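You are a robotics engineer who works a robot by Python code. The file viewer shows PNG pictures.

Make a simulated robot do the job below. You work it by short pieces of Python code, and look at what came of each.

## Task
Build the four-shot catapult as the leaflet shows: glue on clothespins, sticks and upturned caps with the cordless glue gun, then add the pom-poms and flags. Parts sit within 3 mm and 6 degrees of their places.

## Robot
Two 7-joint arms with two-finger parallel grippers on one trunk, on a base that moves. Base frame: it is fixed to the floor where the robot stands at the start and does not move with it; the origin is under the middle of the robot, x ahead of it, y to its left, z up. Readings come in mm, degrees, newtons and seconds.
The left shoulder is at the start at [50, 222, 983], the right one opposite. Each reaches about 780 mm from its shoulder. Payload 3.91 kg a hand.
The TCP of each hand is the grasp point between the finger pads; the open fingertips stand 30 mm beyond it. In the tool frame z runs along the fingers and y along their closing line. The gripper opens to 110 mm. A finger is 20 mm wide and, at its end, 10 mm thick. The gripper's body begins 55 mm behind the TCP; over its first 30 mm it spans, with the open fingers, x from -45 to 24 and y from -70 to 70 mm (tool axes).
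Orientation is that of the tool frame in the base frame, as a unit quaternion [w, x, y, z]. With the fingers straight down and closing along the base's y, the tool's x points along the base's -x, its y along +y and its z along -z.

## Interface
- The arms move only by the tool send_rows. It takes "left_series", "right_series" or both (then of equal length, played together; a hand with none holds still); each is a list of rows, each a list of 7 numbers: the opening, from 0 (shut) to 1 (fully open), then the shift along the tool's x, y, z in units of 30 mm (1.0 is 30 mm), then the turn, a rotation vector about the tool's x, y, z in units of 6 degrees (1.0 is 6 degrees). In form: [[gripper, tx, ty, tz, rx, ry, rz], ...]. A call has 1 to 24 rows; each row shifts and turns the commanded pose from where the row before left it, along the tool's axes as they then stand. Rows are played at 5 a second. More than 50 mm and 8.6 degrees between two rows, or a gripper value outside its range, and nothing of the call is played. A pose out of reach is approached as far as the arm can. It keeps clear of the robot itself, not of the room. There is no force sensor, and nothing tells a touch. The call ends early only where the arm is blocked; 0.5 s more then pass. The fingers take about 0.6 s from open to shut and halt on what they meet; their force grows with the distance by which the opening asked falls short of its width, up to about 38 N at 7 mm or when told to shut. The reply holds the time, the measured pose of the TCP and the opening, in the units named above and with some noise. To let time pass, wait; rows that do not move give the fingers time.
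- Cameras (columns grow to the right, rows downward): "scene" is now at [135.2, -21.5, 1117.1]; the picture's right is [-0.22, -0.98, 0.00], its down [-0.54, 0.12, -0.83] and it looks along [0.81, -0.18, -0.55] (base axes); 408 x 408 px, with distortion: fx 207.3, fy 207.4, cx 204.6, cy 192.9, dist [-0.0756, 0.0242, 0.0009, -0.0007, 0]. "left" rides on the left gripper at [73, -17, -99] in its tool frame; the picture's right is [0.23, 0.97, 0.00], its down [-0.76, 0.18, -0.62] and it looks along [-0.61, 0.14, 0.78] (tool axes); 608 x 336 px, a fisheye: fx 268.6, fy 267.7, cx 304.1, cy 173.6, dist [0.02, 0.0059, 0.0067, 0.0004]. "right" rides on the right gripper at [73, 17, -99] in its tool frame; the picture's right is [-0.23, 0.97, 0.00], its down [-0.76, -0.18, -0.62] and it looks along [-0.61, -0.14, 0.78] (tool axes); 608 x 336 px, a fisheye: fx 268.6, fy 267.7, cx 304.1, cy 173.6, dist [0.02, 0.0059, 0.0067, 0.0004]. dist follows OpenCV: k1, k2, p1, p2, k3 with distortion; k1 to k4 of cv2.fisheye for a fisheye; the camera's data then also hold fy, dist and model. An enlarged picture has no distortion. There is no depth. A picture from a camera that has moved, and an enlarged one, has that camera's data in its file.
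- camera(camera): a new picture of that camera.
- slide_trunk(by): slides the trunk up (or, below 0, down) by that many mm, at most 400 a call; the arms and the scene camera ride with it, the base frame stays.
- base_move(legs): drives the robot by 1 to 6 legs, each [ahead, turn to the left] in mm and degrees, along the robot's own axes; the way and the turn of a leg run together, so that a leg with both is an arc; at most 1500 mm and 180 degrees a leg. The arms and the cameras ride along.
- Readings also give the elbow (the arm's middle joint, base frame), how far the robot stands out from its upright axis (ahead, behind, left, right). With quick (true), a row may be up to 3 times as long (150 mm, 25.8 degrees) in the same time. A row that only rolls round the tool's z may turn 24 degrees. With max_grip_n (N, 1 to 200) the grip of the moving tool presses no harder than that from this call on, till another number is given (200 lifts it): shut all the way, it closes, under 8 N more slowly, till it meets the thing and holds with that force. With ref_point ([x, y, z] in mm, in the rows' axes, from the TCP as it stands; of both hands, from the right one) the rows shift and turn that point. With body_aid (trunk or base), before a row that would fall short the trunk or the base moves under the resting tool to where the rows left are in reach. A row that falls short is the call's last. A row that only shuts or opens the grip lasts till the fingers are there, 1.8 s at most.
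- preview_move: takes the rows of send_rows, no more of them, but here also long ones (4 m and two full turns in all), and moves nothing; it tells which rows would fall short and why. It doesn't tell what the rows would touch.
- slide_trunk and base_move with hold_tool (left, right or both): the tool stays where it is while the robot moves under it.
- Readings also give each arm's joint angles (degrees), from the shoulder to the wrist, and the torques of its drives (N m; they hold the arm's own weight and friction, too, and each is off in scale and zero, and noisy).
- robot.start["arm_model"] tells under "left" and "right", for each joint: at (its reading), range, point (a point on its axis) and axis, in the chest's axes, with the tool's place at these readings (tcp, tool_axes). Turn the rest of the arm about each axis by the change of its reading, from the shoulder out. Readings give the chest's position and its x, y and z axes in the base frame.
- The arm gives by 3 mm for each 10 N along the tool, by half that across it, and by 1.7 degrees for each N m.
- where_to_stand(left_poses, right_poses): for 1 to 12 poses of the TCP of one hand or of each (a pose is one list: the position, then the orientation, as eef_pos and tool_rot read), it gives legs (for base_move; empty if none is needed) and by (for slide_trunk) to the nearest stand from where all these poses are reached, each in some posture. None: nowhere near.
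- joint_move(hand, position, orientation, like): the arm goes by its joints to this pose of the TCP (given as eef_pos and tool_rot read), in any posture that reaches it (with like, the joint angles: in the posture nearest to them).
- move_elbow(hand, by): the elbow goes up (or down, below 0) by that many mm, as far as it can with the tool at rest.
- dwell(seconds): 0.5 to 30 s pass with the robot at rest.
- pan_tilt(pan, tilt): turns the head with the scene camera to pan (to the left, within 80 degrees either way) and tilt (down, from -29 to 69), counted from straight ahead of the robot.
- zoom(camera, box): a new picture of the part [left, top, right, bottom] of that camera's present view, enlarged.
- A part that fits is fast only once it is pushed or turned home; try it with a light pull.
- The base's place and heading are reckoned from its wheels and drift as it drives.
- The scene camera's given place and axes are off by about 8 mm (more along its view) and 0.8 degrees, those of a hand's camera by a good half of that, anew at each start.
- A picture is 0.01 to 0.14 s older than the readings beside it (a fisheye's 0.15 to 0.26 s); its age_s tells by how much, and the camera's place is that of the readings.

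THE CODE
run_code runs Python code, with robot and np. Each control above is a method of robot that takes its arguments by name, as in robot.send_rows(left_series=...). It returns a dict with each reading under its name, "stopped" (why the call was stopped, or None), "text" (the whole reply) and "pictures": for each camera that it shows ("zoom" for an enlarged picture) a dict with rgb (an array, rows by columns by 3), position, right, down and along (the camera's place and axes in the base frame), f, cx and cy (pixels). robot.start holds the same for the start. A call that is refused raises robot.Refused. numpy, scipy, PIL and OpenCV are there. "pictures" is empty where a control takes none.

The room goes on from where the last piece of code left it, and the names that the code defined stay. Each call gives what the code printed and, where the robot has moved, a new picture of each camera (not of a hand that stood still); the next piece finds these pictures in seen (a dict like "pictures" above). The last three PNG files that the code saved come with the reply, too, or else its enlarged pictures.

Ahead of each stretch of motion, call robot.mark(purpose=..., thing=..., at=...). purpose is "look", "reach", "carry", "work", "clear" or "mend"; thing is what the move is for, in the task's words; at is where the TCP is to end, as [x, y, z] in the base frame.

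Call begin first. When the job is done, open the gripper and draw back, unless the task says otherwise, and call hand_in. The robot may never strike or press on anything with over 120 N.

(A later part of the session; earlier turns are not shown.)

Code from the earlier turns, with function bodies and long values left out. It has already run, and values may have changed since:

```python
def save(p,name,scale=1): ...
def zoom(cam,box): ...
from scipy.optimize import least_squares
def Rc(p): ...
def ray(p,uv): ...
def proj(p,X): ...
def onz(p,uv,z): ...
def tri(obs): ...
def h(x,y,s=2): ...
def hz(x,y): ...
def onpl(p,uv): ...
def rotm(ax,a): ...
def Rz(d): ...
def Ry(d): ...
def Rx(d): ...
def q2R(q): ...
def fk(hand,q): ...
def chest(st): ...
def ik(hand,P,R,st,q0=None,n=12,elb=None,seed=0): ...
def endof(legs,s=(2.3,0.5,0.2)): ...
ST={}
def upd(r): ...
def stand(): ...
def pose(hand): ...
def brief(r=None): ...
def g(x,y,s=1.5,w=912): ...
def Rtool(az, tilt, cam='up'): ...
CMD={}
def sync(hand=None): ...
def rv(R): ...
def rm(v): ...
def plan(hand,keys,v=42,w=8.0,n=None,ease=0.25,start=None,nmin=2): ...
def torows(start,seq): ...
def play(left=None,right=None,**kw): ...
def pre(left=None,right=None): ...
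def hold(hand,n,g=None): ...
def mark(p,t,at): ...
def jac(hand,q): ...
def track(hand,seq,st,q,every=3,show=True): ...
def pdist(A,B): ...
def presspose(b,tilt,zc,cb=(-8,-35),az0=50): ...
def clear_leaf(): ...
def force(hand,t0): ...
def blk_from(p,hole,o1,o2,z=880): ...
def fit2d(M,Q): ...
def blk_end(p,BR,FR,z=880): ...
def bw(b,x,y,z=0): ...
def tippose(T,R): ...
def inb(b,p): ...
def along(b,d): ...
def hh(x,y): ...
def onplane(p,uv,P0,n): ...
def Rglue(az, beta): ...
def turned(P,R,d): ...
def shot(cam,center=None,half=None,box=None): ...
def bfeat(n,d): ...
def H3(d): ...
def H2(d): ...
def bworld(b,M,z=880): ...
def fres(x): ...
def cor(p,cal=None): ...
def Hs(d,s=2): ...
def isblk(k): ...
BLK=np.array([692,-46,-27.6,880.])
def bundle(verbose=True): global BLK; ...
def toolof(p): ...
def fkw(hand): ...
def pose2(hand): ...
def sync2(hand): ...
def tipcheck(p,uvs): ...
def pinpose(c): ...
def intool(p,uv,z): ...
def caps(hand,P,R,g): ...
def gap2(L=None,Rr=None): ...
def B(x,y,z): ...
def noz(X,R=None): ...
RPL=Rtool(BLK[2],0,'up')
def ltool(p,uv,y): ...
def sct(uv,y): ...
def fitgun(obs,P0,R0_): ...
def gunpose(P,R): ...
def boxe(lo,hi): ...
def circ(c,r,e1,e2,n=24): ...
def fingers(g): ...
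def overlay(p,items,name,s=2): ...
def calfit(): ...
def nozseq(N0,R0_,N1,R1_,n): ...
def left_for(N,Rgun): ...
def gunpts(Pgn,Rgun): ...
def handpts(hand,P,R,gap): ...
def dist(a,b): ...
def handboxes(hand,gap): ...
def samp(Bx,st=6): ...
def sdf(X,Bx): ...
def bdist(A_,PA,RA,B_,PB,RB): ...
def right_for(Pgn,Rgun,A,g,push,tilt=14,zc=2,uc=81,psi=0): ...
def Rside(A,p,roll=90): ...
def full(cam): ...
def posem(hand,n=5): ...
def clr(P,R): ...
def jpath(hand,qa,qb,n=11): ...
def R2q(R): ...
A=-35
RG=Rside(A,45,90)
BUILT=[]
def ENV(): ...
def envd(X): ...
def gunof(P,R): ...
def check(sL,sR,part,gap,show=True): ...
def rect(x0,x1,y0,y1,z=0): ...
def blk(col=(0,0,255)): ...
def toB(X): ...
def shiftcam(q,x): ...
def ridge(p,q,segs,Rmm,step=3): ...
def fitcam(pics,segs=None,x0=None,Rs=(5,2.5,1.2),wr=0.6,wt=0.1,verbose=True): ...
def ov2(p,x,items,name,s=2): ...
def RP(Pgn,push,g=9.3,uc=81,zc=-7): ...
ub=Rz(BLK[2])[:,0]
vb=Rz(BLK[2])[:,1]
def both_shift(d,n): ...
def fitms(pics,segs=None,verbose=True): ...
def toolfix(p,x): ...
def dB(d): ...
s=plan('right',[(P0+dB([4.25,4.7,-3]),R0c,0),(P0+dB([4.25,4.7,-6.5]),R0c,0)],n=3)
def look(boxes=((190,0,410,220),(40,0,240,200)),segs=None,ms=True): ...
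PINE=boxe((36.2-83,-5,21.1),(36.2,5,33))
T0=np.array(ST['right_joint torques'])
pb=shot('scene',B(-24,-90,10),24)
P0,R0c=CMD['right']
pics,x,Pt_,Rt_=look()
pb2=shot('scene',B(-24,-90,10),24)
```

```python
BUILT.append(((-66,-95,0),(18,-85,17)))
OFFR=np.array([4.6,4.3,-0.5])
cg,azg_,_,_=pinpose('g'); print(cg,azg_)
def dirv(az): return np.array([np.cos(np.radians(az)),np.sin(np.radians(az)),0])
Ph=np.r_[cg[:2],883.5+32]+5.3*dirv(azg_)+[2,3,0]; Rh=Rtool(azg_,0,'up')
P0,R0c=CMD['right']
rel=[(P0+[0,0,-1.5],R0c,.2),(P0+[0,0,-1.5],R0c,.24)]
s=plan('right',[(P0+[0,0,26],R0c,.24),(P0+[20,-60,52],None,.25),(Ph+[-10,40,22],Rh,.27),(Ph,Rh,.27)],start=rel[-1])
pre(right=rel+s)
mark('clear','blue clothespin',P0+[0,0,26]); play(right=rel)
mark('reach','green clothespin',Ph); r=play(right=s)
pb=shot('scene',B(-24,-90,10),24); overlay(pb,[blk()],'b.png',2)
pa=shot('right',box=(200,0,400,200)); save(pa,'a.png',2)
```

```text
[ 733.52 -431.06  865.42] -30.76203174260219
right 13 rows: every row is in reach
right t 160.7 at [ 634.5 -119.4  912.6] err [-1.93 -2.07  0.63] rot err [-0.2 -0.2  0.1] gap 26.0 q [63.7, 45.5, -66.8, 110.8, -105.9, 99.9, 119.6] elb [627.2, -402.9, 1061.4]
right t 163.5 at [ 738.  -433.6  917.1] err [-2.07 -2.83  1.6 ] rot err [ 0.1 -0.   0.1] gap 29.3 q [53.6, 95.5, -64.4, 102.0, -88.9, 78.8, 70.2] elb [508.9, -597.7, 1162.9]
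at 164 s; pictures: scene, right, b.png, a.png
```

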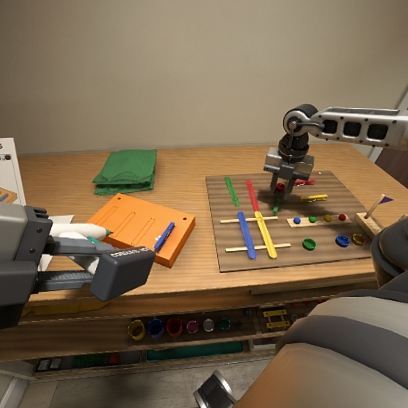

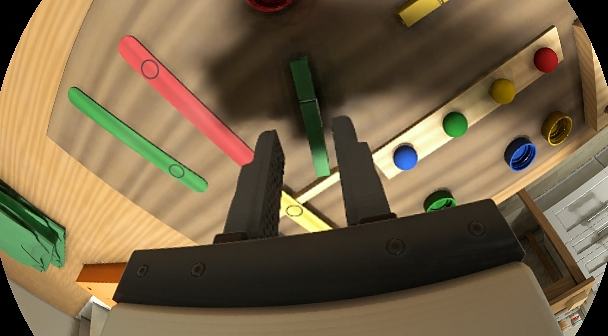

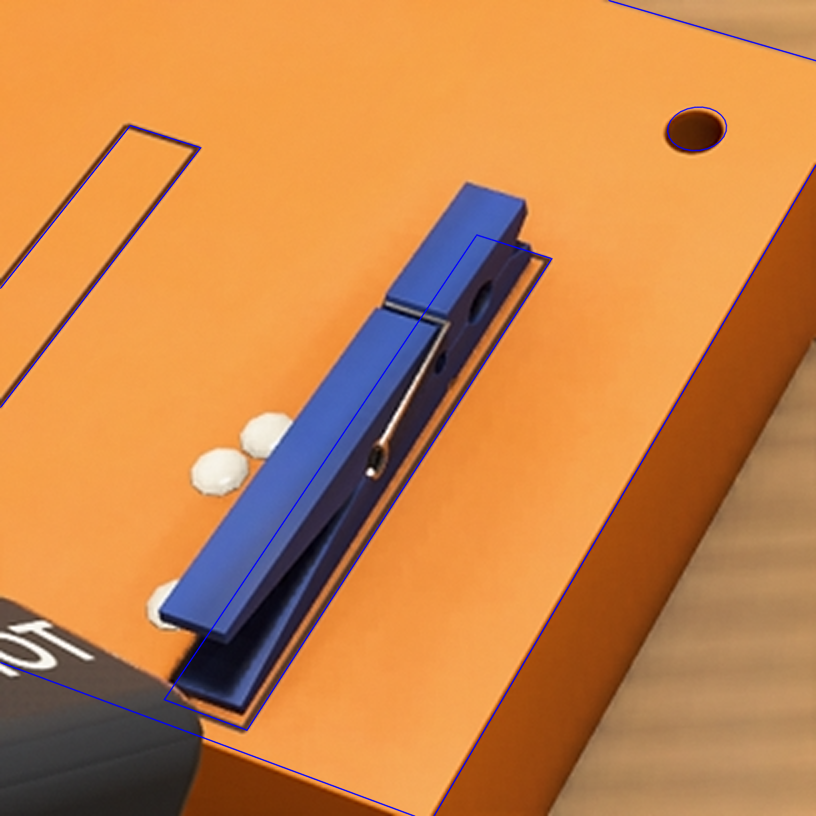

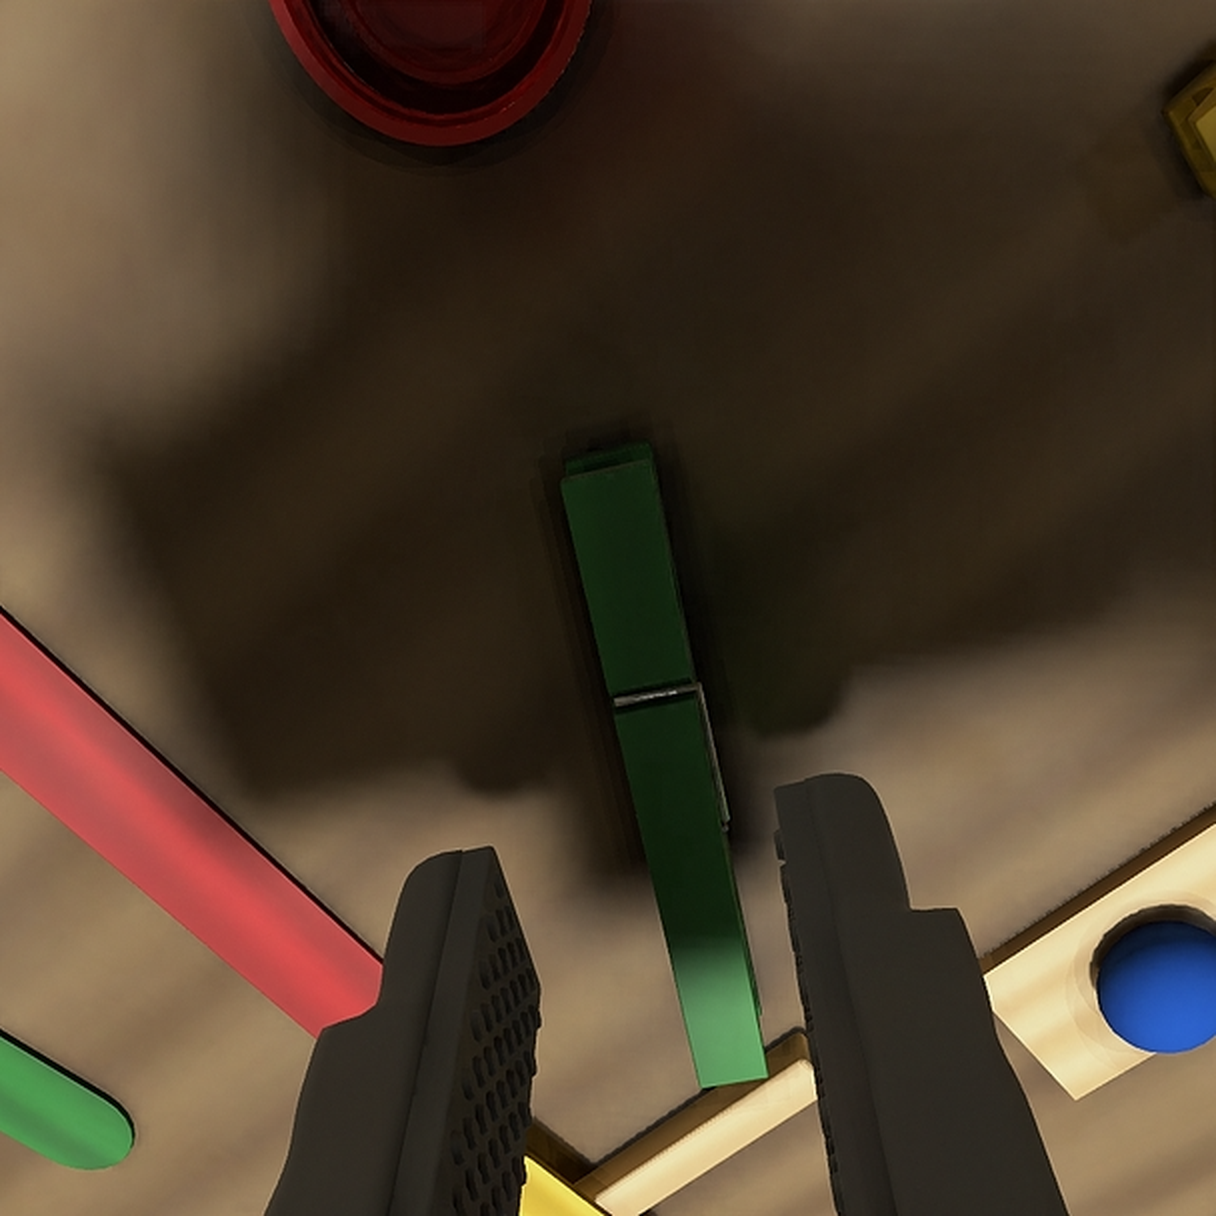

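```python
PINC=np.array([[41.5,5,12.0],[41.5,-5,12.0],[-41.5,5,16.6],[-41.5,-5,16.6]])  # nose L,R, tail L,R
def partfit(p,M,uv,x0,zfix=None,free=(0,1,2,3)):
    """pose (x,y,z,yaw) in the frame of the upright hand: x ahead (tool x), y left, z up, origin TCP"""
    P,R=toolof(p); F=R@np.diag([1,-1,-1.]); q=cor(p); x0=np.array(x0,float); free=list(free)
    def f(v):
        x=x0.copy(); x[free]=v; X=(np.array(M,float)@Rz(x[3]).T+x[:3])@F.T+P
        return (proj(q,X).reshape(-1,2)-np.array([h(*u) for u in uv])).ravel()
    so=least_squares(f,x0[free]); x=x0.copy(); x[free]=so.x; print('part in hand frame',x,'res',np.round(so.fun,1),'world',P+F@x[:3]); return x
uv=[(563,481),(654,462),(701,1088),(767,1078)]
xp=partfit(pa,PINC,uv,[-5,0,-65,0]); xp2=partfit(pa,PINC,uv,[-5,0,-65.5,0],free=(0,1,3))
```

```text
part in hand frame [ -2.07  -3.5  -64.27  -0.67] res [ 0.1  0.3 -0.1 -0.3 -0.8  0.3  0.8 -0.3] world [ 733.97 -435.38  852.08]
part in hand frame [ -2.54  -3.42 -65.5   -0.66] res [ 0.5  1.  -0.1  0.6 -0.9 -1.2  0.4 -1.7] world [ 733.61 -435.06  850.85]
at 164 s; pictures: none, as the robot has not moved
```

```python
def approach(xp,want,g,n=4):
    P0,R0c=CMD['right']; F=R0c@np.diag([1,-1,-1.]); Rn=Rz(xp[3]-want[3])@R0c; Fn=Rn@np.diag([1,-1,-1.])
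    Pn=P0+F@xp[:3]-Fn@np.array(want[:3],float); d=Pn-P0
    return plan('right',[(P0+d*[1,1,.5],Rn,g),(Pn,Rn,g)],n=n)
xp=np.array([-2.25,-3.47,-64.8,-0.67])
s=approach(xp,[-5.3,0,-33,0],.22); s+=[(s[-1][0],s[-1][1],0.0)]
mark('reach','green clothespin',s[-1][0]); r=play(right=s)
pa=shot('right',box=(240,40,360,160)); P,R=toolof(pa); overlay(pa,[(PINE,P,R,(255,255,0))],'a.png',2)
```

```text
right t 165.1 at [ 738.9 -438.6  883.3] err [-1.99 -3.23 -0.4 ] rot err [ 0.1 -0.  -0.1] gap 9.4 q [50.6, 94.3, -67.4, 100.1, -90.1, 73.1, 70.4] elb [512.0, -595.3, 1158.5]
at 165 s; pictures: scene, right, a.png
```

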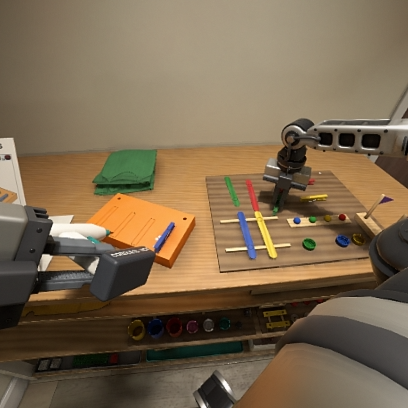

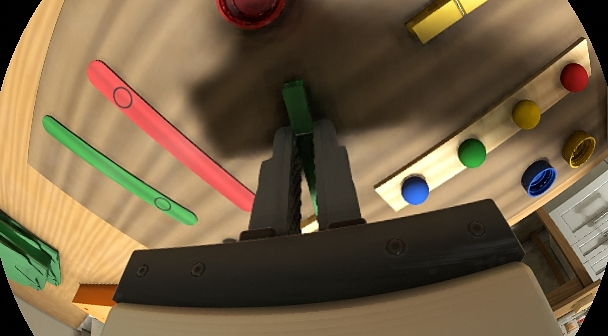

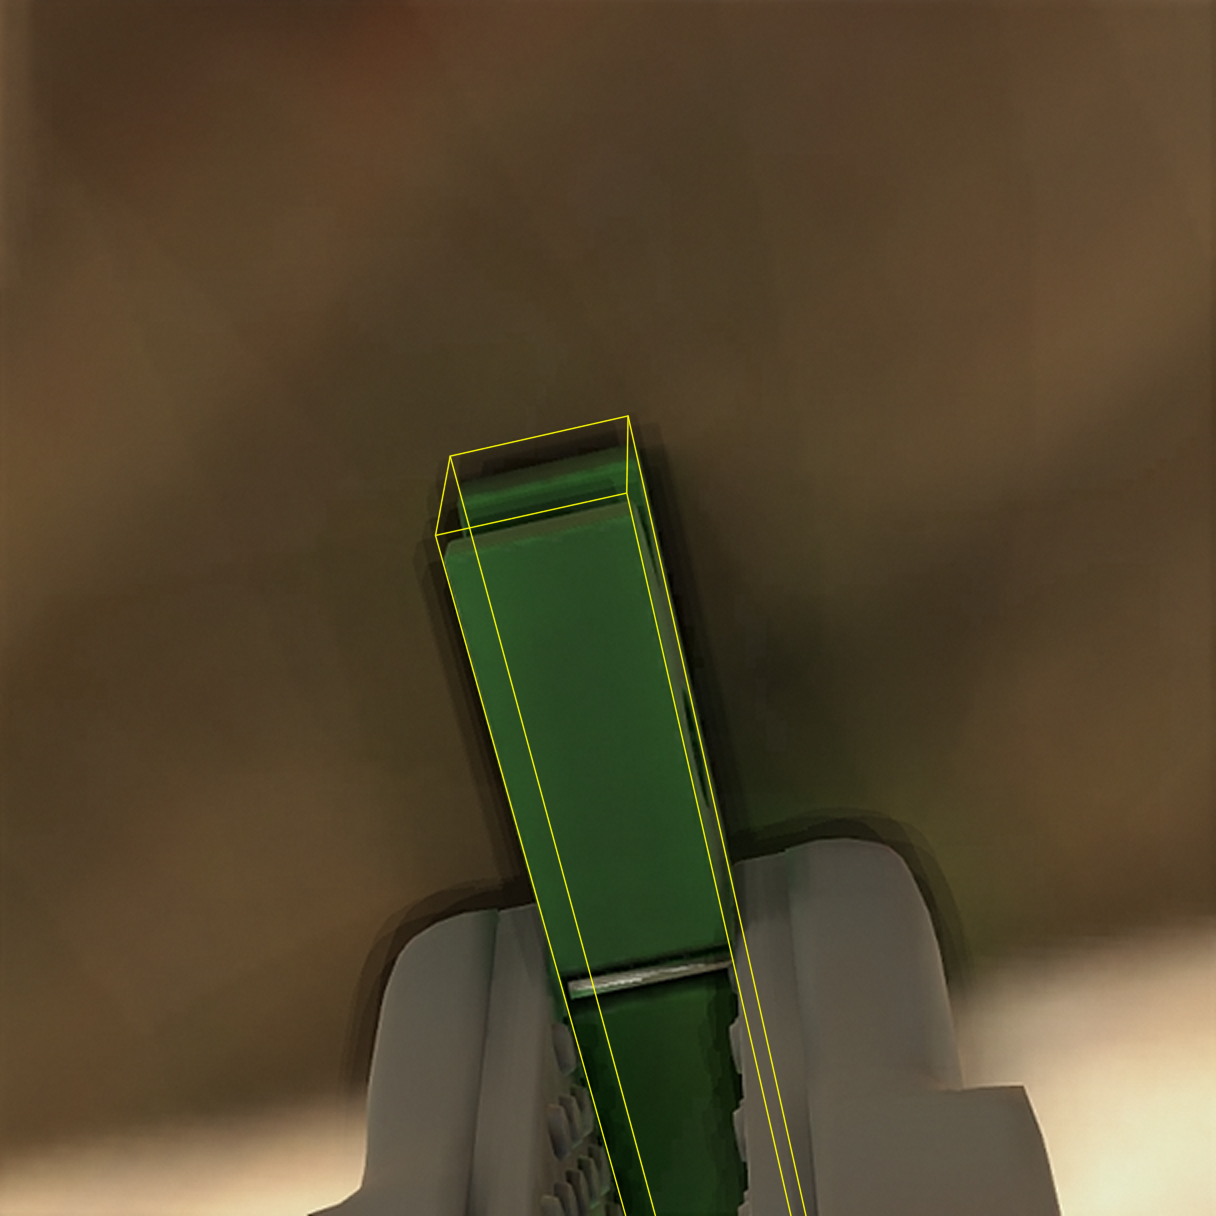

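```python
xh=partfit(pa,PINC[:2],[(448,556),(632,514)],[-5.3,0,-32.4,0],free=(0,1))
LANE=dict(b=-90,g=-30,y=30,r=90)
def cycle_plan(part,gap,N0,N1,Phov,Rhov,via,Npark,uc=81,zc=-7,push=5.5,nb=6,g=0.0,out=22,show=True):
    PL0,RL0,Pg0=left_for(N0,RG); nv=RG[:,0]; rp=lambda pu:RP(Pg0,pu,gap,uc,zc)
    Pa,Ra=rp(-28)
    sR=plan('right',via+[(Pa+[42,-48,22],Ra@rm(0.2*rv(Ra.T@RPL)),g),(Pa,Ra,g),(*rp(-8),g)],v=40)
    sR+=plan('right',[(*rp(push),g)],start=sR[-1],n=3)
    sL=plan('left',[(PL0-30*nv,RL0,0),(PL0,RL0,0)],v=30)
    k=max(0,len(sR)-len(sL)-7); sL=hold('left',k)+sL; sL+=[sL[-1]]*(len(sR)-len(sL)); sR+=[sR[-1]]*(len(sL)-len(sR))
    d=np.array(N1)-N0
    if np.linalg.norm(d)>1:
        bL=plan('left',[(sL[-1][0]+d,None)],start=sL[-1],n=nb); bR=plan('right',[(sR[-1][0]+d,None)],start=sR[-1],n=nb)
    else: bL=[sL[-1]]*nb; bR=[sR[-1]]*nb
    PLe=bL[-1][0]; Pp=left_for(Npark,RG)[0]
    cL=plan('left',[(PLe-22*nv,None,0),(PLe-58*nv+8*vb,None,0),(Pp,RL0,0)],start=bL[-1],v=34)
    cR=[bR[-1]]*2+plan('right',[(bR[-1][0]+out*ub+[0,0,-1],None,g),(Phov+[0,0,16]-20*vb,Rhov@rm(0.3*rv(Rhov.T@Ra)),g),(Phov,Rhov,g)],start=bR[-1],v=30)
    n=max(len(cL),len(cR)); cL+=[cL[-1]]*(n-len(cL)); cR+=[cR[-1]]*(n-len(cR))
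    o=check(sL+bL+cL,sR+bR+cR,part,gap,show=show)
    ql,wl=track('left',sL+bL+cL,stand(),ST['left_joint angles'],show=False); qr,wr=track('right',sR+bR+cR,stand(),ST['right_joint angles'],show=False)
    print('rows',len(sR),len(bR),len(cR),'track err',round(wl,1),round(wr,1),np.round(ql),np.round(qr))
    return (sL,sR),(bL,bR),(cL,cR),o
def pin_cycle(c,xh,via):
    y=LANE[c]; Phov=B(-23.95-xh[0],y-xh[1],-xh[2]+7)+dB(OFFR)
    return cycle_plan('pin',9.3,B(-40,y,25),B(-10,y,25),Phov,RPL,via,B(-100,min(y+55,80),72))
P0,R0c=CMD['right']
a_,b_,c_,o_=pin_cycle('g',xh,[(P0+[0,0,35],None,0),(P0+[-30,70,78],RPL,0)])
pre(left=a_[0],right=a_[1])
```

```text
part in hand frame [ -6.22  -0.28 -32.4    0.  ] res [-1.9  0.1  1.8  0. ] world [ 733.92 -437.06  851.11]
gun-env      76  76  76  76  76  76  67  47  29  21  21  21  21  21  21  21  21  21  21  21  21  21  21  30  52  66  71  75  75  75  75  75
fing-env     24  48  73  88  89  87  80  57  44  28  18   2  16  28  31  38  41  40  35  30  26  24  23  23  23  22  21  17  18  21  13   9
part-env     21  45  70  85  84  81  78  61  38  27  10  -5  -3   2   5  12  15  13   9   7   7   7   7   7   7   7   6   8  19  15   9   6
fing-gun     99  99  99  99  99  99  99  99  99  65  38  23  22  22  22  15  12  12  12  12  12  12  12  23  21  51  86  97  94  91  84  81
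fing-trig    99  99  99  99  99  99  99  99  99  93  63  38  20   8   5  -2  -4  -4  -4  -4  -4  -4  -4   7  35  77  99  99  99  99  99  99
part-gun     99  99  99  99  99  99  99  99  67  29  26  11  17  11  10   8   7   7   7   7   7   7   7  11  24  31  55  79  80  76  75  76
body-gun     99  99  99  99  99  99  99  99  99  88  66  35  21  23  23  23  23  23  23  23  23  23  23  23  21  40  73  85  84  74  60  54
fing-Lhand   99  99  99  99  99  99  99  99  99  68  45  32  21  15  14  11  10  10  10  10  10  10  10  15  32  67  99  99  99  99  99  99
body-Lhand   99  99  99  99  99  99  99  99  99  96  69  34  20  17  17  17  17  17  17  17  17  17  17  17  23  63  99  99  99  99  99  99
rows 17 6 9 track err 0.0 0.0 [ 61.  36. -53. 121.  94. -71. -90.] [ 87.  37. -93.  96. -93.  85. 119.]
left 17 rows: every row is in reach
right 17 rows: every row is in reach
at 165 s; pictures: scene
```

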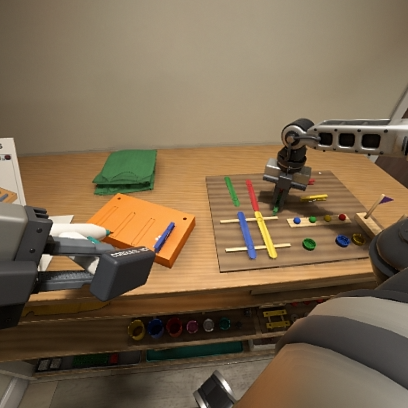

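```python
def cycle_plan(part,gap,N0,N1,Phov,Rhov,via,Npark,uc=81,zc=-7,push=5.5,nb=6,g=0.0,out=22,show=True,lag=2):
    PL0,RL0,Pg0=left_for(N0,RG); nv=RG[:,0]; Pa,Ra=RP(Pg0,push,gap,uc,zc)
    sR=plan('right',via+[(Pa+[52,-52,16],Ra@rm(0.25*rv(Ra.T@RPL)),g),(Pa+12*dirv(A)+[0,0,1],Ra,g),(Pa,Ra,g)],v=40)
    sL=plan('left',[(PL0-62*nv+8*vb,RL0,0),(PL0-28*nv,RL0,0),(PL0,RL0,0)],v=28)
    sL=sL[:-1]+[(PL0-2.5*nv,RL0,0),sL[-1]]
    k=max(0,len(sR)+lag-len(sL)); sL=hold('left',k)+sL; sR+=[sR[-1]]*(len(sL)-len(sR))
    d=np.array(N1)-N0
    if np.linalg.norm(d)>1:
        bL=[sL[-1]]+plan('left',[(sL[-1][0]+d,None)],start=sL[-1],n=nb); bR=[sR[-1]]+plan('right',[(sR[-1][0]+d,None)],start=sR[-1],n=nb)
    else: bL=[sL[-1]]*nb; bR=[sR[-1]]*nb
    PLe=bL[-1][0]; Pp=left_for(Npark,RG)[0]
    cL=plan('left',[(PLe-22*nv,None,0),(PLe-58*nv+8*vb,None,0),(Pp,RL0,0)],start=bL[-1],v=34)
    cR=[bR[-1]]*2+plan('right',[(bR[-1][0]+out*ub+[0,0,1],None,g),(Phov+[0,0,18]-20*vb,Rhov@rm(0.3*rv(Rhov.T@Ra)),g),(Phov,Rhov,g)],start=bR[-1],v=30)
    n=max(len(cL),len(cR)); cL+=[cL[-1]]*(n-len(cL)); cR+=[cR[-1]]*(n-len(cR))
    o=check(sL+bL+cL,sR+bR+cR,part,gap,show=show)
    ql,wl=track('left',sL+bL+cL,stand(),ST['left_joint angles'],show=False); qr,wr=track('right',sR+bR+cR,stand(),ST['right_joint angles'],show=False)
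    print('rows',len(sR),len(bR),len(cR),'track err',round(wl,1),round(wr,1),np.round(ql),np.round(qr))
    return (sL,sR),(bL,bR),(cL,cR),o
def pin_cycle(c,xh,via,hn=27):
    y=LANE[c]; Phov=B(-23.95-xh[0],y-xh[1],-xh[2]+7)+dB(OFFR)
    return cycle_plan('pin',9.3,B(-38,y,hn),B(-10,y,hn),Phov,RPL,via,B(-95,min(y+45,80),78),nb=5)
a_,b_,c_,o_=pin_cycle('g',xh,[(P0+[0,0,35],None,0),(P0+[-30,70,78],RPL,0)])
pre(left=a_[0],right=a_[1])
```

```text
gun-env      76  76  76  76  76  76  76  76  76  76  76  71  52  32  25  23  23  23  23  23  23  23  31  51  69  75  79  79  79  79  79
fing-env     24  48  72  88  90  92  86  67  58  43  40  31  33  41  41  41  41  39  34  28  26  25  25  25  25  25  21  20  23  14   9
part-env     21  45  69  85  86  86  86  70  52  43  29  17  10  15  15  15  15  13   9   9   9   9   9   9  10  10  11  22  17  10   6
fing-gun     99  99  99  99  99  99  99  99  99  99  83  56  25  23  14  12  12  12  12  12  12  12  23  21  48  77  87  85  82  76  73
fing-trig    99  99  99  99  99  99  99  99  99  99  99  87  43   6  -2  -4  -4  -4  -4  -4  -4  -4   6  32  74  99  99  99  99  99  99
part-gun     99  99  99  99  99  99  99  99  99  91  66  41  17  11   8   7   7   7   7   7   7   7  10  22  31  54  78  70  67  69  71
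body-gun     99  99  99  99  99  99  99  99  99  99  89  53  31  23  23  23  23  23  23  23  23  23  23  22  37  67  79  79  64  51  43
fing-Lhand   99  99  99  99  99  99  99  99  99  99  99  76  37  15  11  10  10  10  10  10  10  10  15  29  64  96  99  99  99  99  99
body-Lhand   99  99  99  99  99  99  99  99  99  99  99  74  35  17  17  17  17  17  17  17  17  17  17  22  58  96  99  99  99  99  98
rows 16 6 9 track err 0.0 0.0 [ 62.  35. -54. 122.  93. -71. -87.] [ 87.  37. -93.  96. -93.  85. 119.]
left 16 rows: every row is in reach
right 16 rows: every row is in reach
at 165 s; pictures: scene
```

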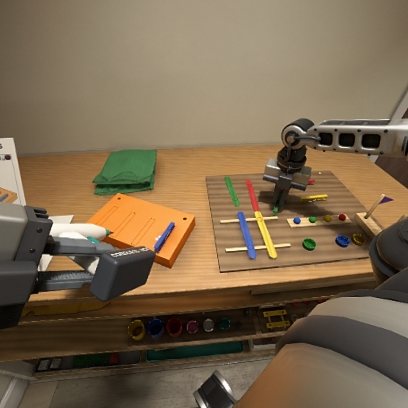

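```python
def run_cycle(name,where,a_,b_,c_,shots=True):
    global PBEAD
    mark('carry',name,a_[1][-1][0]); r=play(left=a_[0],right=a_[1])
    if r['stopped']: return
    mark('work','glue on '+where,b_[0][-1][0]); r=play(left=b_[0],right=b_[1])
    if r['stopped']: return
    PBEAD=shot('right',box=(60,0,240,180))
    mark('carry',name,c_[1][-1][0]); r=play(left=c_[0],right=c_[1])
# gentler last steps of the gun onto the finger
def soften(a_):
    sL,sR=a_; PL0,RL0,_=sL[-1]; nv=RG[:,0]; sL=[x for x in sL if np.linalg.norm(x[0]-PL0)>24]+[(PL0-d*nv,RL0,0) for d in (15,7,2.5,0)]
    return sL,sR+[sR[-1]]*(len(sL)-len(sR))
a_=soften(a_); print([round(np.linalg.norm(x[0]-a_[0][-1][0])) for x in a_[0]]); o=check(*a_,'pin',9.3,show=False); print(o.min(0))
run_cycle('green clothespin','the green outline',a_,b_,c_)
xb=fitms([PBEAD]); ov2(PBEAD,xb,[blk()],'b.png',1)
pics,x,Pt_,Rt_=look(); ov2(pics[0],x,[blk()],'a.png',1)
```

```text
[75, 75, 75, 75, 75, 75, 75, 75, 75, 75, 75, 66, 41, 15, 7, 2, 0]
[23.11 24.02  9.85 11.73 -4.07  7.4  22.74 10.35 17.12]
left t 168.9 at [517.9 -73.  996.2] err [-0.59  0.85  1.79] rot err [ 0.1 -0.1  0. ] gap 26.7 q [39.3, 7.5, -41.5, 116.7, 65.3, -90.4, -90.9] elb [266.1, 159.9, 930.5]
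right t 168.9 at [562.3 -85.7 951.8] err [-3.08 -3.49 -0.57] rot err [-0.2 -0.1  0.1] gap 9.4 q [62.4, 48.5, -62.2, 112.7, -80.3, 84.8, 127.1] elb [623.3, -422.4, 1060.4]
left t 170.5 at [543.5 -86.8 994.8] err [ 0.07 -0.23  0.39] rot err [ 0.4 -0.1  0.3] gap 26.7 q [41.1, 3.4, -42.9, 110.8, 62.9, -89.4, -92.1] elb [284.2, 142.9, 934.9]
right t 170.5 at [588.3 -97.1 951.7] err [-2.02 -2.17 -0.67] rot err [-0.1 -0.1  0.2] gap 9.4 q [62.2, 50.7, -61.2, 109.1, -78.7, 86.0, 121.6] elb [621.7, -432.1, 1067.0]
left t 172.8 at [ 489.3   -9.9 1045.7] err [ 1.14 -2.03  0.29] rot err [ 0.1 -0.1 -0.1] gap 26.7 q [44.4, 15.9, -31.4, 121.0, 79.3, -96.2, -89.3] elb [256.7, 204.9, 952.9]
right t 172.8 at [661.7 -67.3 918.4] err [-2.31 -3.12 -0.37] rot err [-0.4 -0.  -0.1] gap 9.4 q [72.2, 36.5, -73.8, 96.5, -103.7, 97.0, 116.7] elb [637.9, -351.0, 1078.6]
fit (np.int64(155), array([-4.37,  2.09,  0.2 , -0.95,  0.06,  0.68]))
fit (np.int64(189), array([-5.32,  0.16, -0.2 , -0.14, -0.04,  0.39]))
TCP in block [-18.94 -30.24  38.54] rot [-0.16 -0.27  0.13] cmd [-13.13 -25.42  38.9 ]
at 173 s; pictures: scene, right, left, b.png, a.png
```

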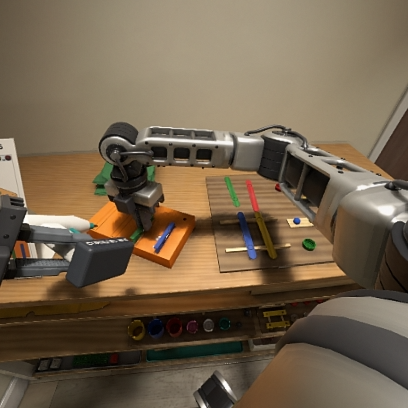

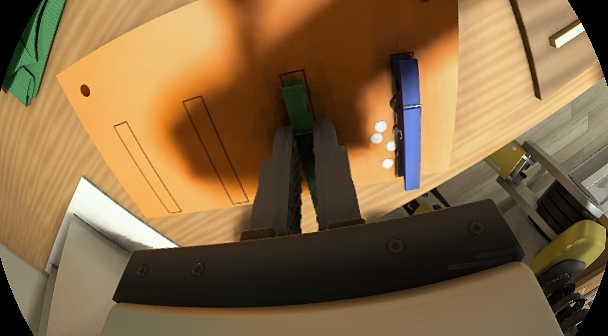

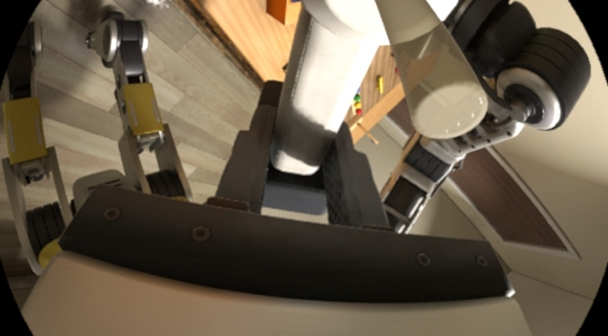

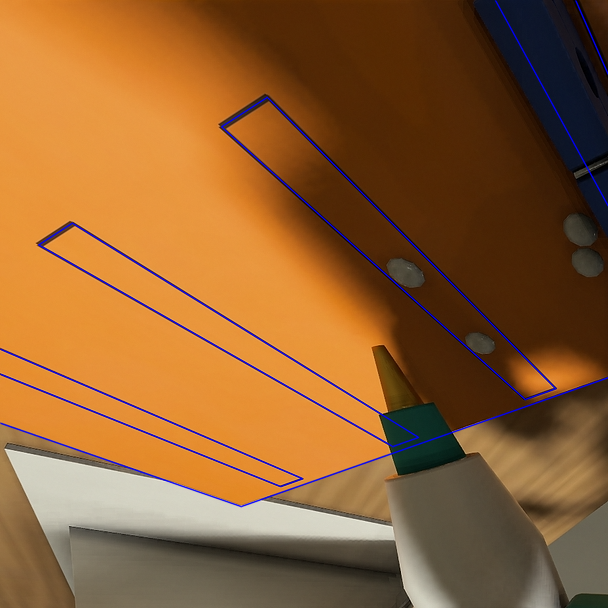

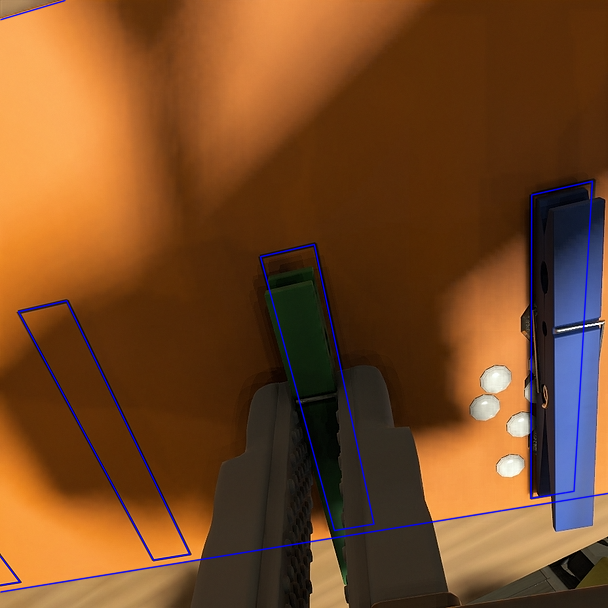

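```python
qb=shiftcam(cor(PBEAD),xb); print('dabs',[toB(onz(qb,uv,BLK[3]+0.8)) for uv in ((405,272),(480,343))])
def press(name,d,hold_s=4,pre_=1.9,pull=1.5,**kw):
    """d: block-frame way from here to first contact"""
    global T0
    T0=np.array(ST['right_joint torques']); P0,R0c=CMD['right']; Rn=kw.get('R',R0c); d=np.array(d,float)
    Pe=P0+dB(d)+[0,0,-pre_]; mark('work',name,Pe)
    s=plan('right',[(P0+dB(d*[1,1,.45]),Rn),(Pe,Rn)],n=4); play(right=s)
    F1=force('right',T0); P1=look(segs=kw.get('segs'))[2]; print('press force',F1)
    if F1[2]<2.0: print('NO CONTACT?'); return False
    upd(robot.dwell(seconds=hold_s))
    if pull:
        up=F1[2]/3.0+pull
        play(right=plan('right',[(Pe+[0,0,up],Rn)],n=2)); F2=force('right',T0); P2=look(segs=kw.get('segs'))[2]; print('pull force',F2,'rise',round(P2[2]-P1[2],2))
        return P2[2]-P1[2]<0.6
    return True
ok=press('green clothespin',[0.6,0.1,31.8-38.54]); print(ok)
```

```text
dabs [array([-15.92, -29.07,   0.8 ]), array([-40.89, -28.89,   0.8 ])]
right t 173.7 at [660.9 -66.4 913.1] err [-3.69 -2.04  2.97] rot err [-0.  -0.1 -0.2] gap 9.4 q [71.6, 36.5, -74.0, 96.2, -104.3, 96.3, 116.4] elb [638.5, -353.5, 1076.3]
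fit (np.int64(170), array([-4.35,  1.76, -0.78, -0.07, -0.12,  0.43]))
TCP in block [-17.85 -29.12  32.05] rot [-0.03 -0.22  0.06] cmd [-12.53 -25.32  30.26]
press force [-0.33  2.44  7.07]
right t 178.2 at [660.9 -66.4 913.2] err [-3.69 -2.04 -0.79] rot err [-0.1 -0.1 -0.2] gap 9.4 q [71.6, 36.5, -74.0, 96.2, -104.2, 96.4, 116.4] elb [638.5, -353.5, 1076.3]
fit (np.int64(172), array([-4.38,  1.41, -0.81,  0.48, -0.22,  0.51]))
TCP in block [-17.76 -29.18  32.11] rot [ 0.06 -0.18  0.09] cmd [-12.53 -25.32  34.12]
pull force [ 0.82  2.7  -0.1 ] rise 0.06
True
at 178 s; pictures: scene, right, 476_zoom.png, 480_zoom.png, 482_zoom.png
```

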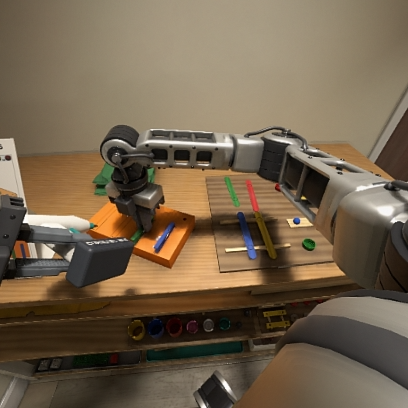

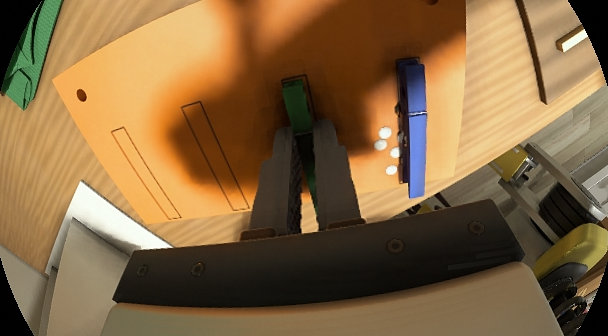

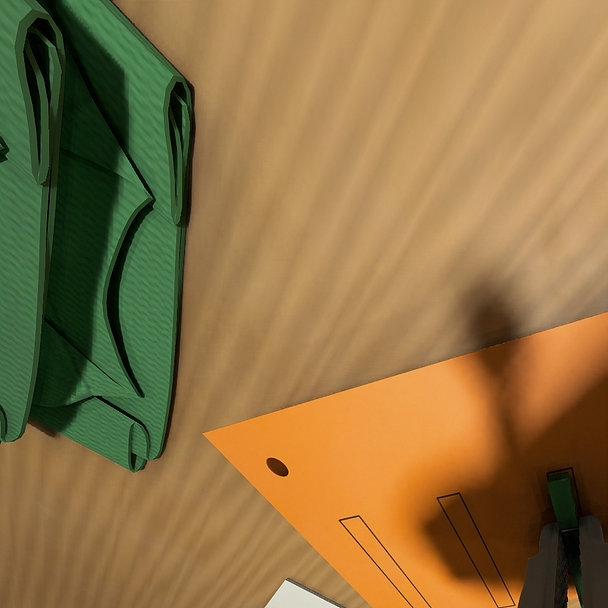

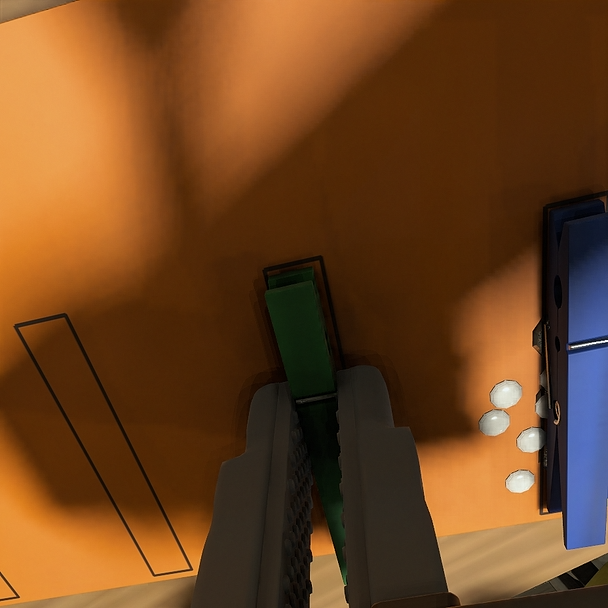

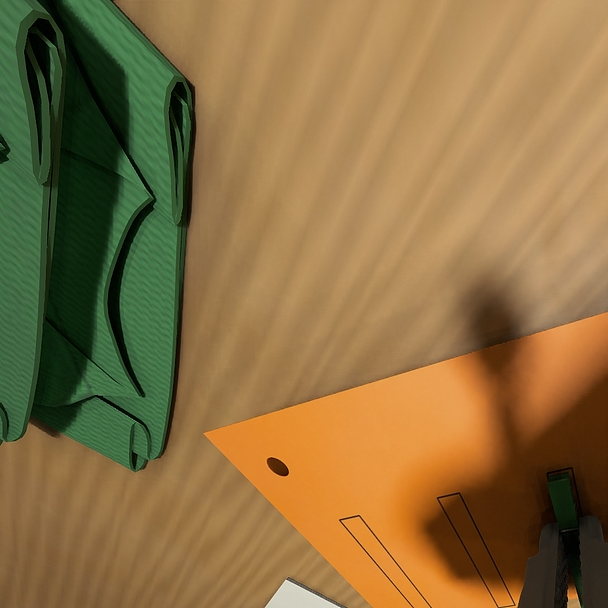

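```python
P0,R0c=CMD['right']
play(right=plan('right',[(P0+[0,0,1.3],R0c)],n=2)); print(force('right',T0)); pics,x,Pt_,Rt_=look(); ov2(pics[0],x,[blk()],'a.png',1)
```

```text
right t 178.7 at [660.9 -66.4 913.2] err [-3.69 -2.04 -2.09] rot err [-0.1 -0.1 -0.2] gap 9.4 q [71.7, 36.5, -74.0, 96.2, -104.2, 96.4, 116.5] elb [638.5, -353.5, 1076.3]
[ 0.13  1.23 -1.55]
fit (np.int64(170), array([-4.45,  1.52, -0.69,  0.29, -0.23,  0.44]))
TCP in block [-17.82 -29.17  32.16] rot [ 0.02 -0.21  0.07] cmd [-12.53 -25.32  35.42]
at 179 s; pictures: scene, a.png
```

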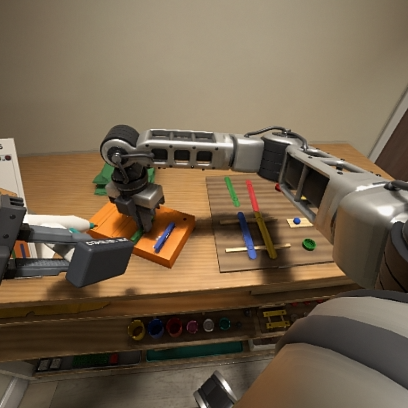

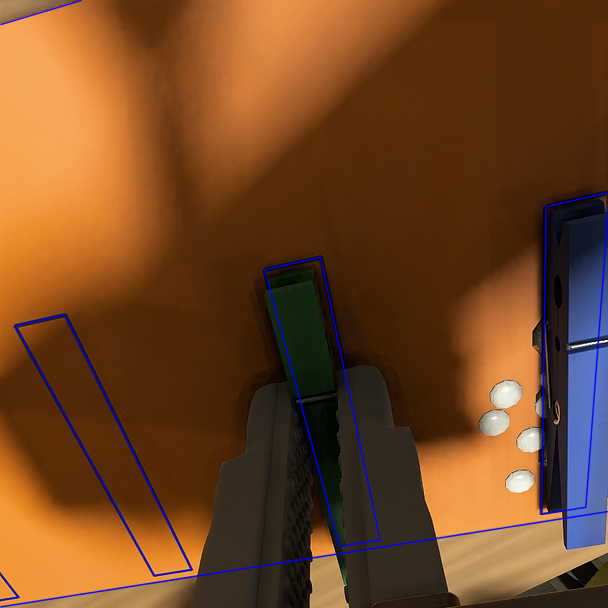

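```python
BUILT.append(((-66,-35,0),(18,-25,17)))
def release_and_go(name,nxt,Ph,Rh,gopen,gnext,drop=3.0,rise=28,mid=None,dry=False,elbchk=True):
    P0,R0c=CMD['right']; Pd=P0+[0,0,-drop]
    rel=[(Pd,R0c,gopen*.85),(Pd,R0c,gopen)]
    dR=rv(Rh@R0c.T) if mid is None else None
    keys=[(Pd+[0,0,rise],R0c,gopen)]
    if mid is None:
        keys+=[(Pd+(Ph-Pd)*[.22,.22,0]+[0,0,58],rm(.2*dR)@R0c,gnext),(np.r_[(Ph+(Pd-Ph)*.1)[:2],Ph[2]+26],rm(.92*dR)@R0c,gnext)]
    else: keys+=mid
    s=plan('right',keys+[(Ph,Rh,gnext)],start=rel[-1])
    q,w=track('right',s,stand(),ST['right_joint angles'],show=False); print('end q',np.round(q),round(w,1))
    t=robot.preview_move(right_series=torows(CMD['right'],(rel+s)[::-1][::int(np.ceil((len(s)+2)/24))][::-1]))['text']; print(len(s),t[:300])
    if dry or 'every row' not in t: return rel,s
    mark('clear',name,Pd+[0,0,rise]); play(right=rel+s[:2])
    mark('reach',nxt,Ph); return play(right=s[2:])
cy,azy,_,_=pinpose('y'); print(cy,azy)
Ph=np.r_[cy[:2],883.5+32]+5.3*dirv(azy)+[2,1,0]; Rh=Rtool(azy,0,'up')
_=release_and_go('green clothespin','yellow clothespin',Ph,Rh,.24,.27,dry=True)
```

```text
[ 748.32 -555.62  865.04] 89.15387259747239
end q [ 77. 103. -88.  89. -87.  79. -71.] 0.0
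18 every row is in reach
at 179 s; pictures: scene
```

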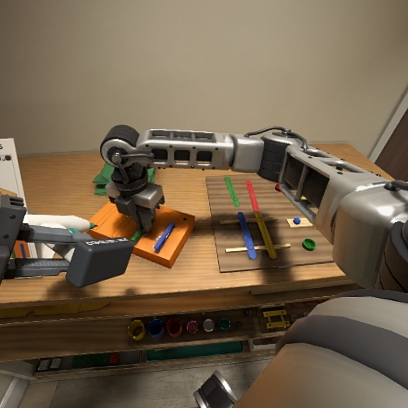

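```python
def release_and_go(name,nxt,Ph,Rh,gopen,gnext,drop=3.0,rise=28,mid=None,dry=False,left=None):
    P0,R0c=CMD['right']; Pd=P0+[0,0,-drop]
    rel=[(Pd,R0c,gopen*.85),(Pd,R0c,gopen)]
    dR=rv(Rh@R0c.T)
    keys=[(Pd+[0,0,rise],R0c,gopen)]
    if mid is None:
        keys+=[(Pd+(Ph-Pd)*[.22,.22,0]+[0,0,55],rm(.2*dR)@R0c,gnext),(np.r_[(Ph+(Pd-Ph)*.1)[:2],Ph[2]+26],rm(.92*dR)@R0c,gnext)]
    else: keys+=mid
    s=plan('right',keys+[(Ph,Rh,gnext)],start=rel[-1])
    q,w=track('right',s,stand(),ST['right_joint angles'],show=False); print('end q',np.round(q),round(w,1))
    o=check(left or hold('left',1),s,None,gnext*110,show=False); print('min clr',np.round(o[2:].min(0)))
    t=robot.preview_move(right_series=torows(CMD['right'],(rel+s)[::-1][::int(np.ceil((len(s)+2)/24))][::-1]))['text']; print(len(s),t[:300])
    if dry or 'every row' not in t or o[2:].min()<6: print('NOT RUN'); return rel,s
    mark('clear',name,Pd); play(right=rel)
    mark('reach',nxt,Ph); return play(right=s,left=left)
_=release_and_go('green clothespin','yellow clothespin',Ph,Rh,.24,.27)
pb=shot('scene',B(-24,-50,10),32); overlay(pb,[blk()],'b.png',2)
pa=shot('right',box=(200,0,400,200)); save(pa,'a.png',2)
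```

```text
end q [ 76. 103. -88.  89. -87.  79. -71.] 0.0
min clr [ 77.  31.  31.  93. 139.  93.  82. 155. 116.]
18 every row is in reach
right t 179.3 at [662.  -67.1 911.6] err [-2.59 -2.74 -0.69] rot err [-0.  -0.1 -0.2] gap 26.2 q [71.6, 36.5, -74.0, 96.2, -104.3, 96.2, 116.4] elb [638.5, -353.5, 1076.3]
right t 183.4 at [ 749.3 -549.9  915.9] err [-1.09 -0.58  0.4 ] rot err [-0.1  0.1  0.4] gap 29.7 q [62.0, 102.6, -77.2, 87.6, -83.4, 75.8, -72.2] elb [479.6, -615.3, 1171.6]
at 183 s; pictures: scene, right, b.png, a.png
```

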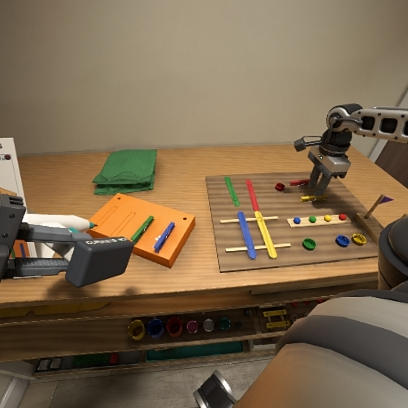

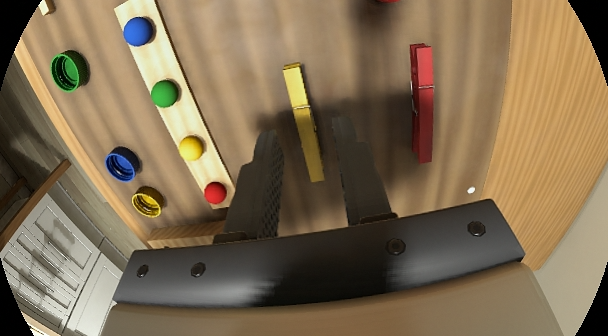

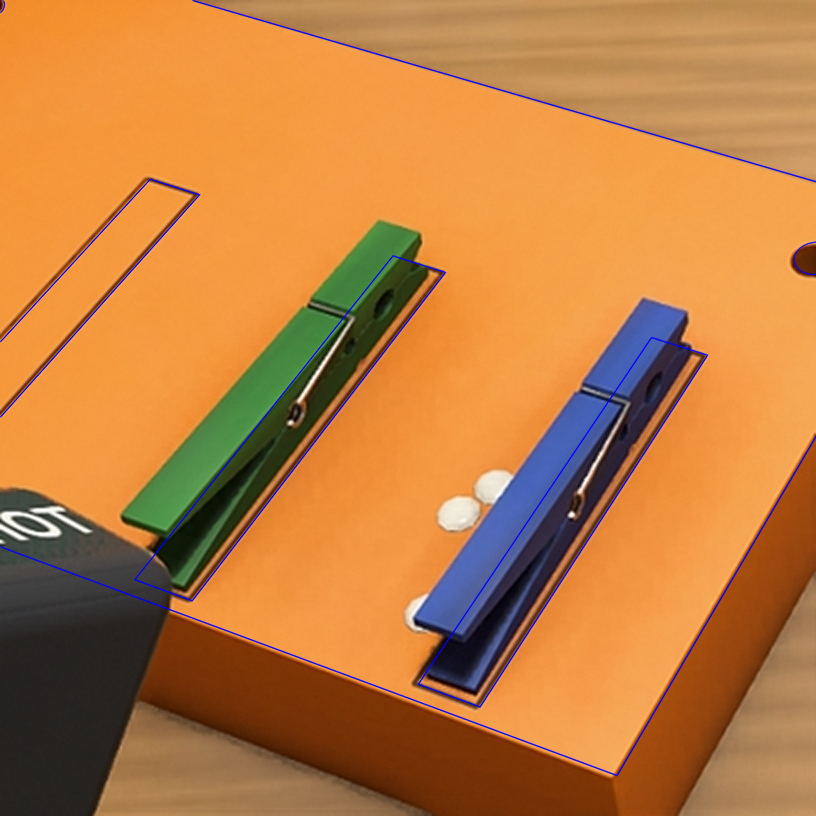

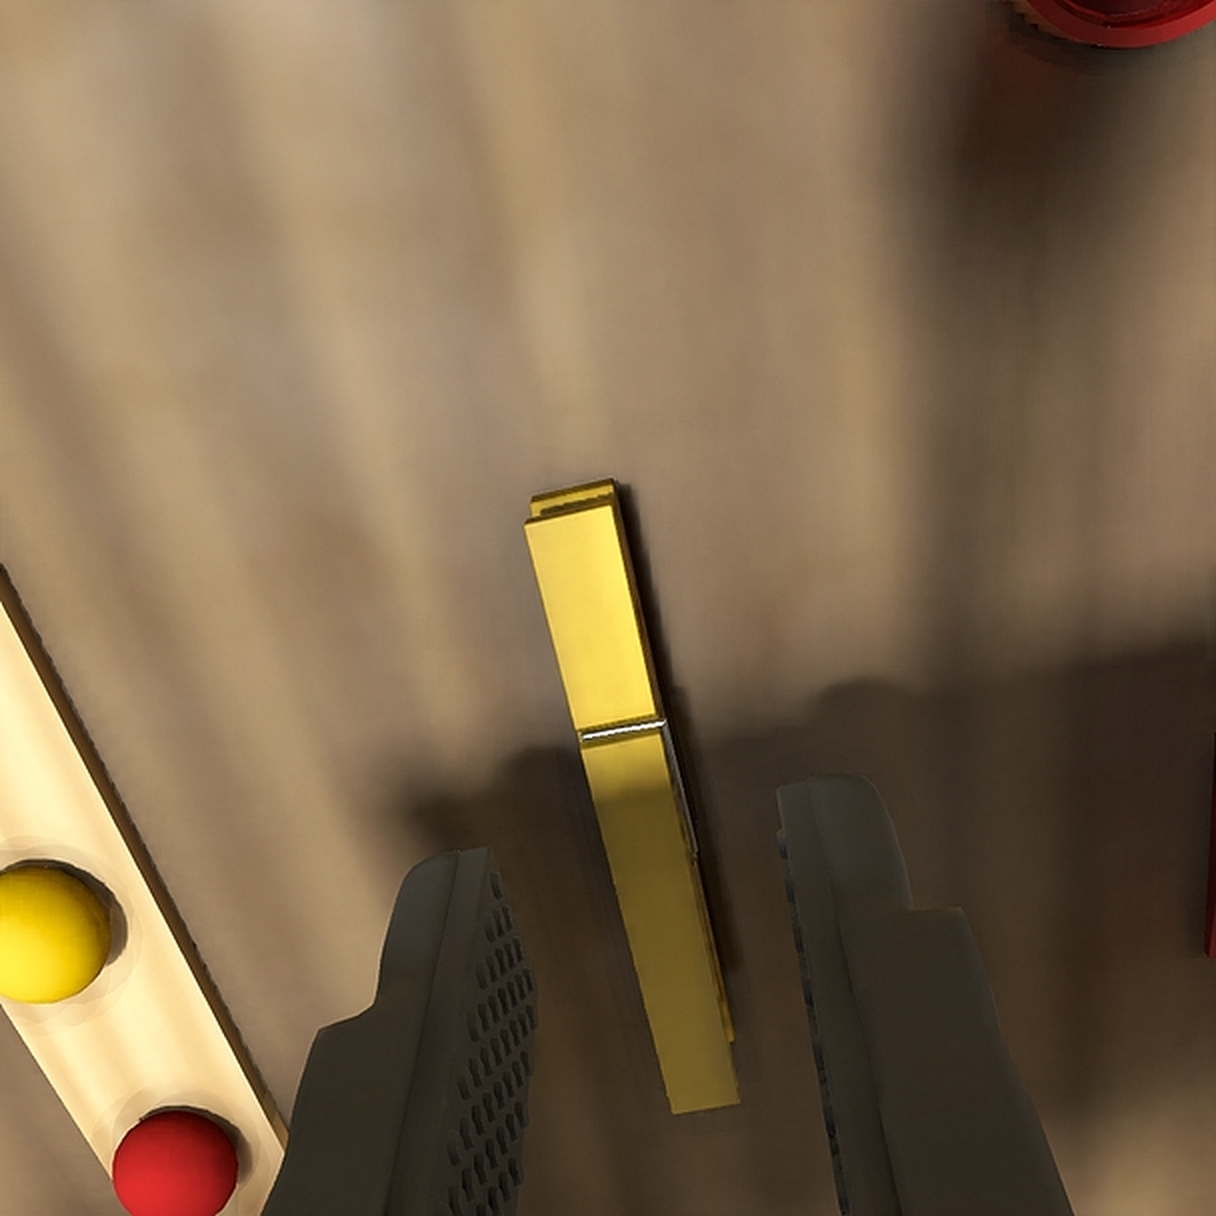

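```python
xp=partfit(pa,PINC,[(525,526),(612,504),(672,1114),(740,1104)],[-5,0,-65,0]); xp[2]-=0.0
s=approach(xp,[-5.3,0,-32.5,0],.22); s+=[(s[-1][0],s[-1][1],0.0)]
mark('reach','yellow clothespin',s[-1][0]); r=play(right=s)
pa=shot('right',box=(240,40,360,160)); P,R=toolof(pa); overlay(pa,[(PINE,P,R,(0,0,255))],'a.png',2)
```

```text
part in hand frame [ -5.29   1.46 -63.41  -0.29] res [-0.5 -0.4  0.5  0.5 -0.   0.3  0.1 -0.4] world [ 748.74 -555.62  851.91]
right t 185.1 at [ 748.8 -551.7  883.7] err [-0.16 -2.41 -0.89] rot err [-0.1  0.1  0.2] gap 9.1 q [59.7, 101.1, -80.7, 86.4, -82.9, 70.1, -71.9] elb [482.1, -611.8, 1172.0]
at 185 s; pictures: scene, right, a.png
```

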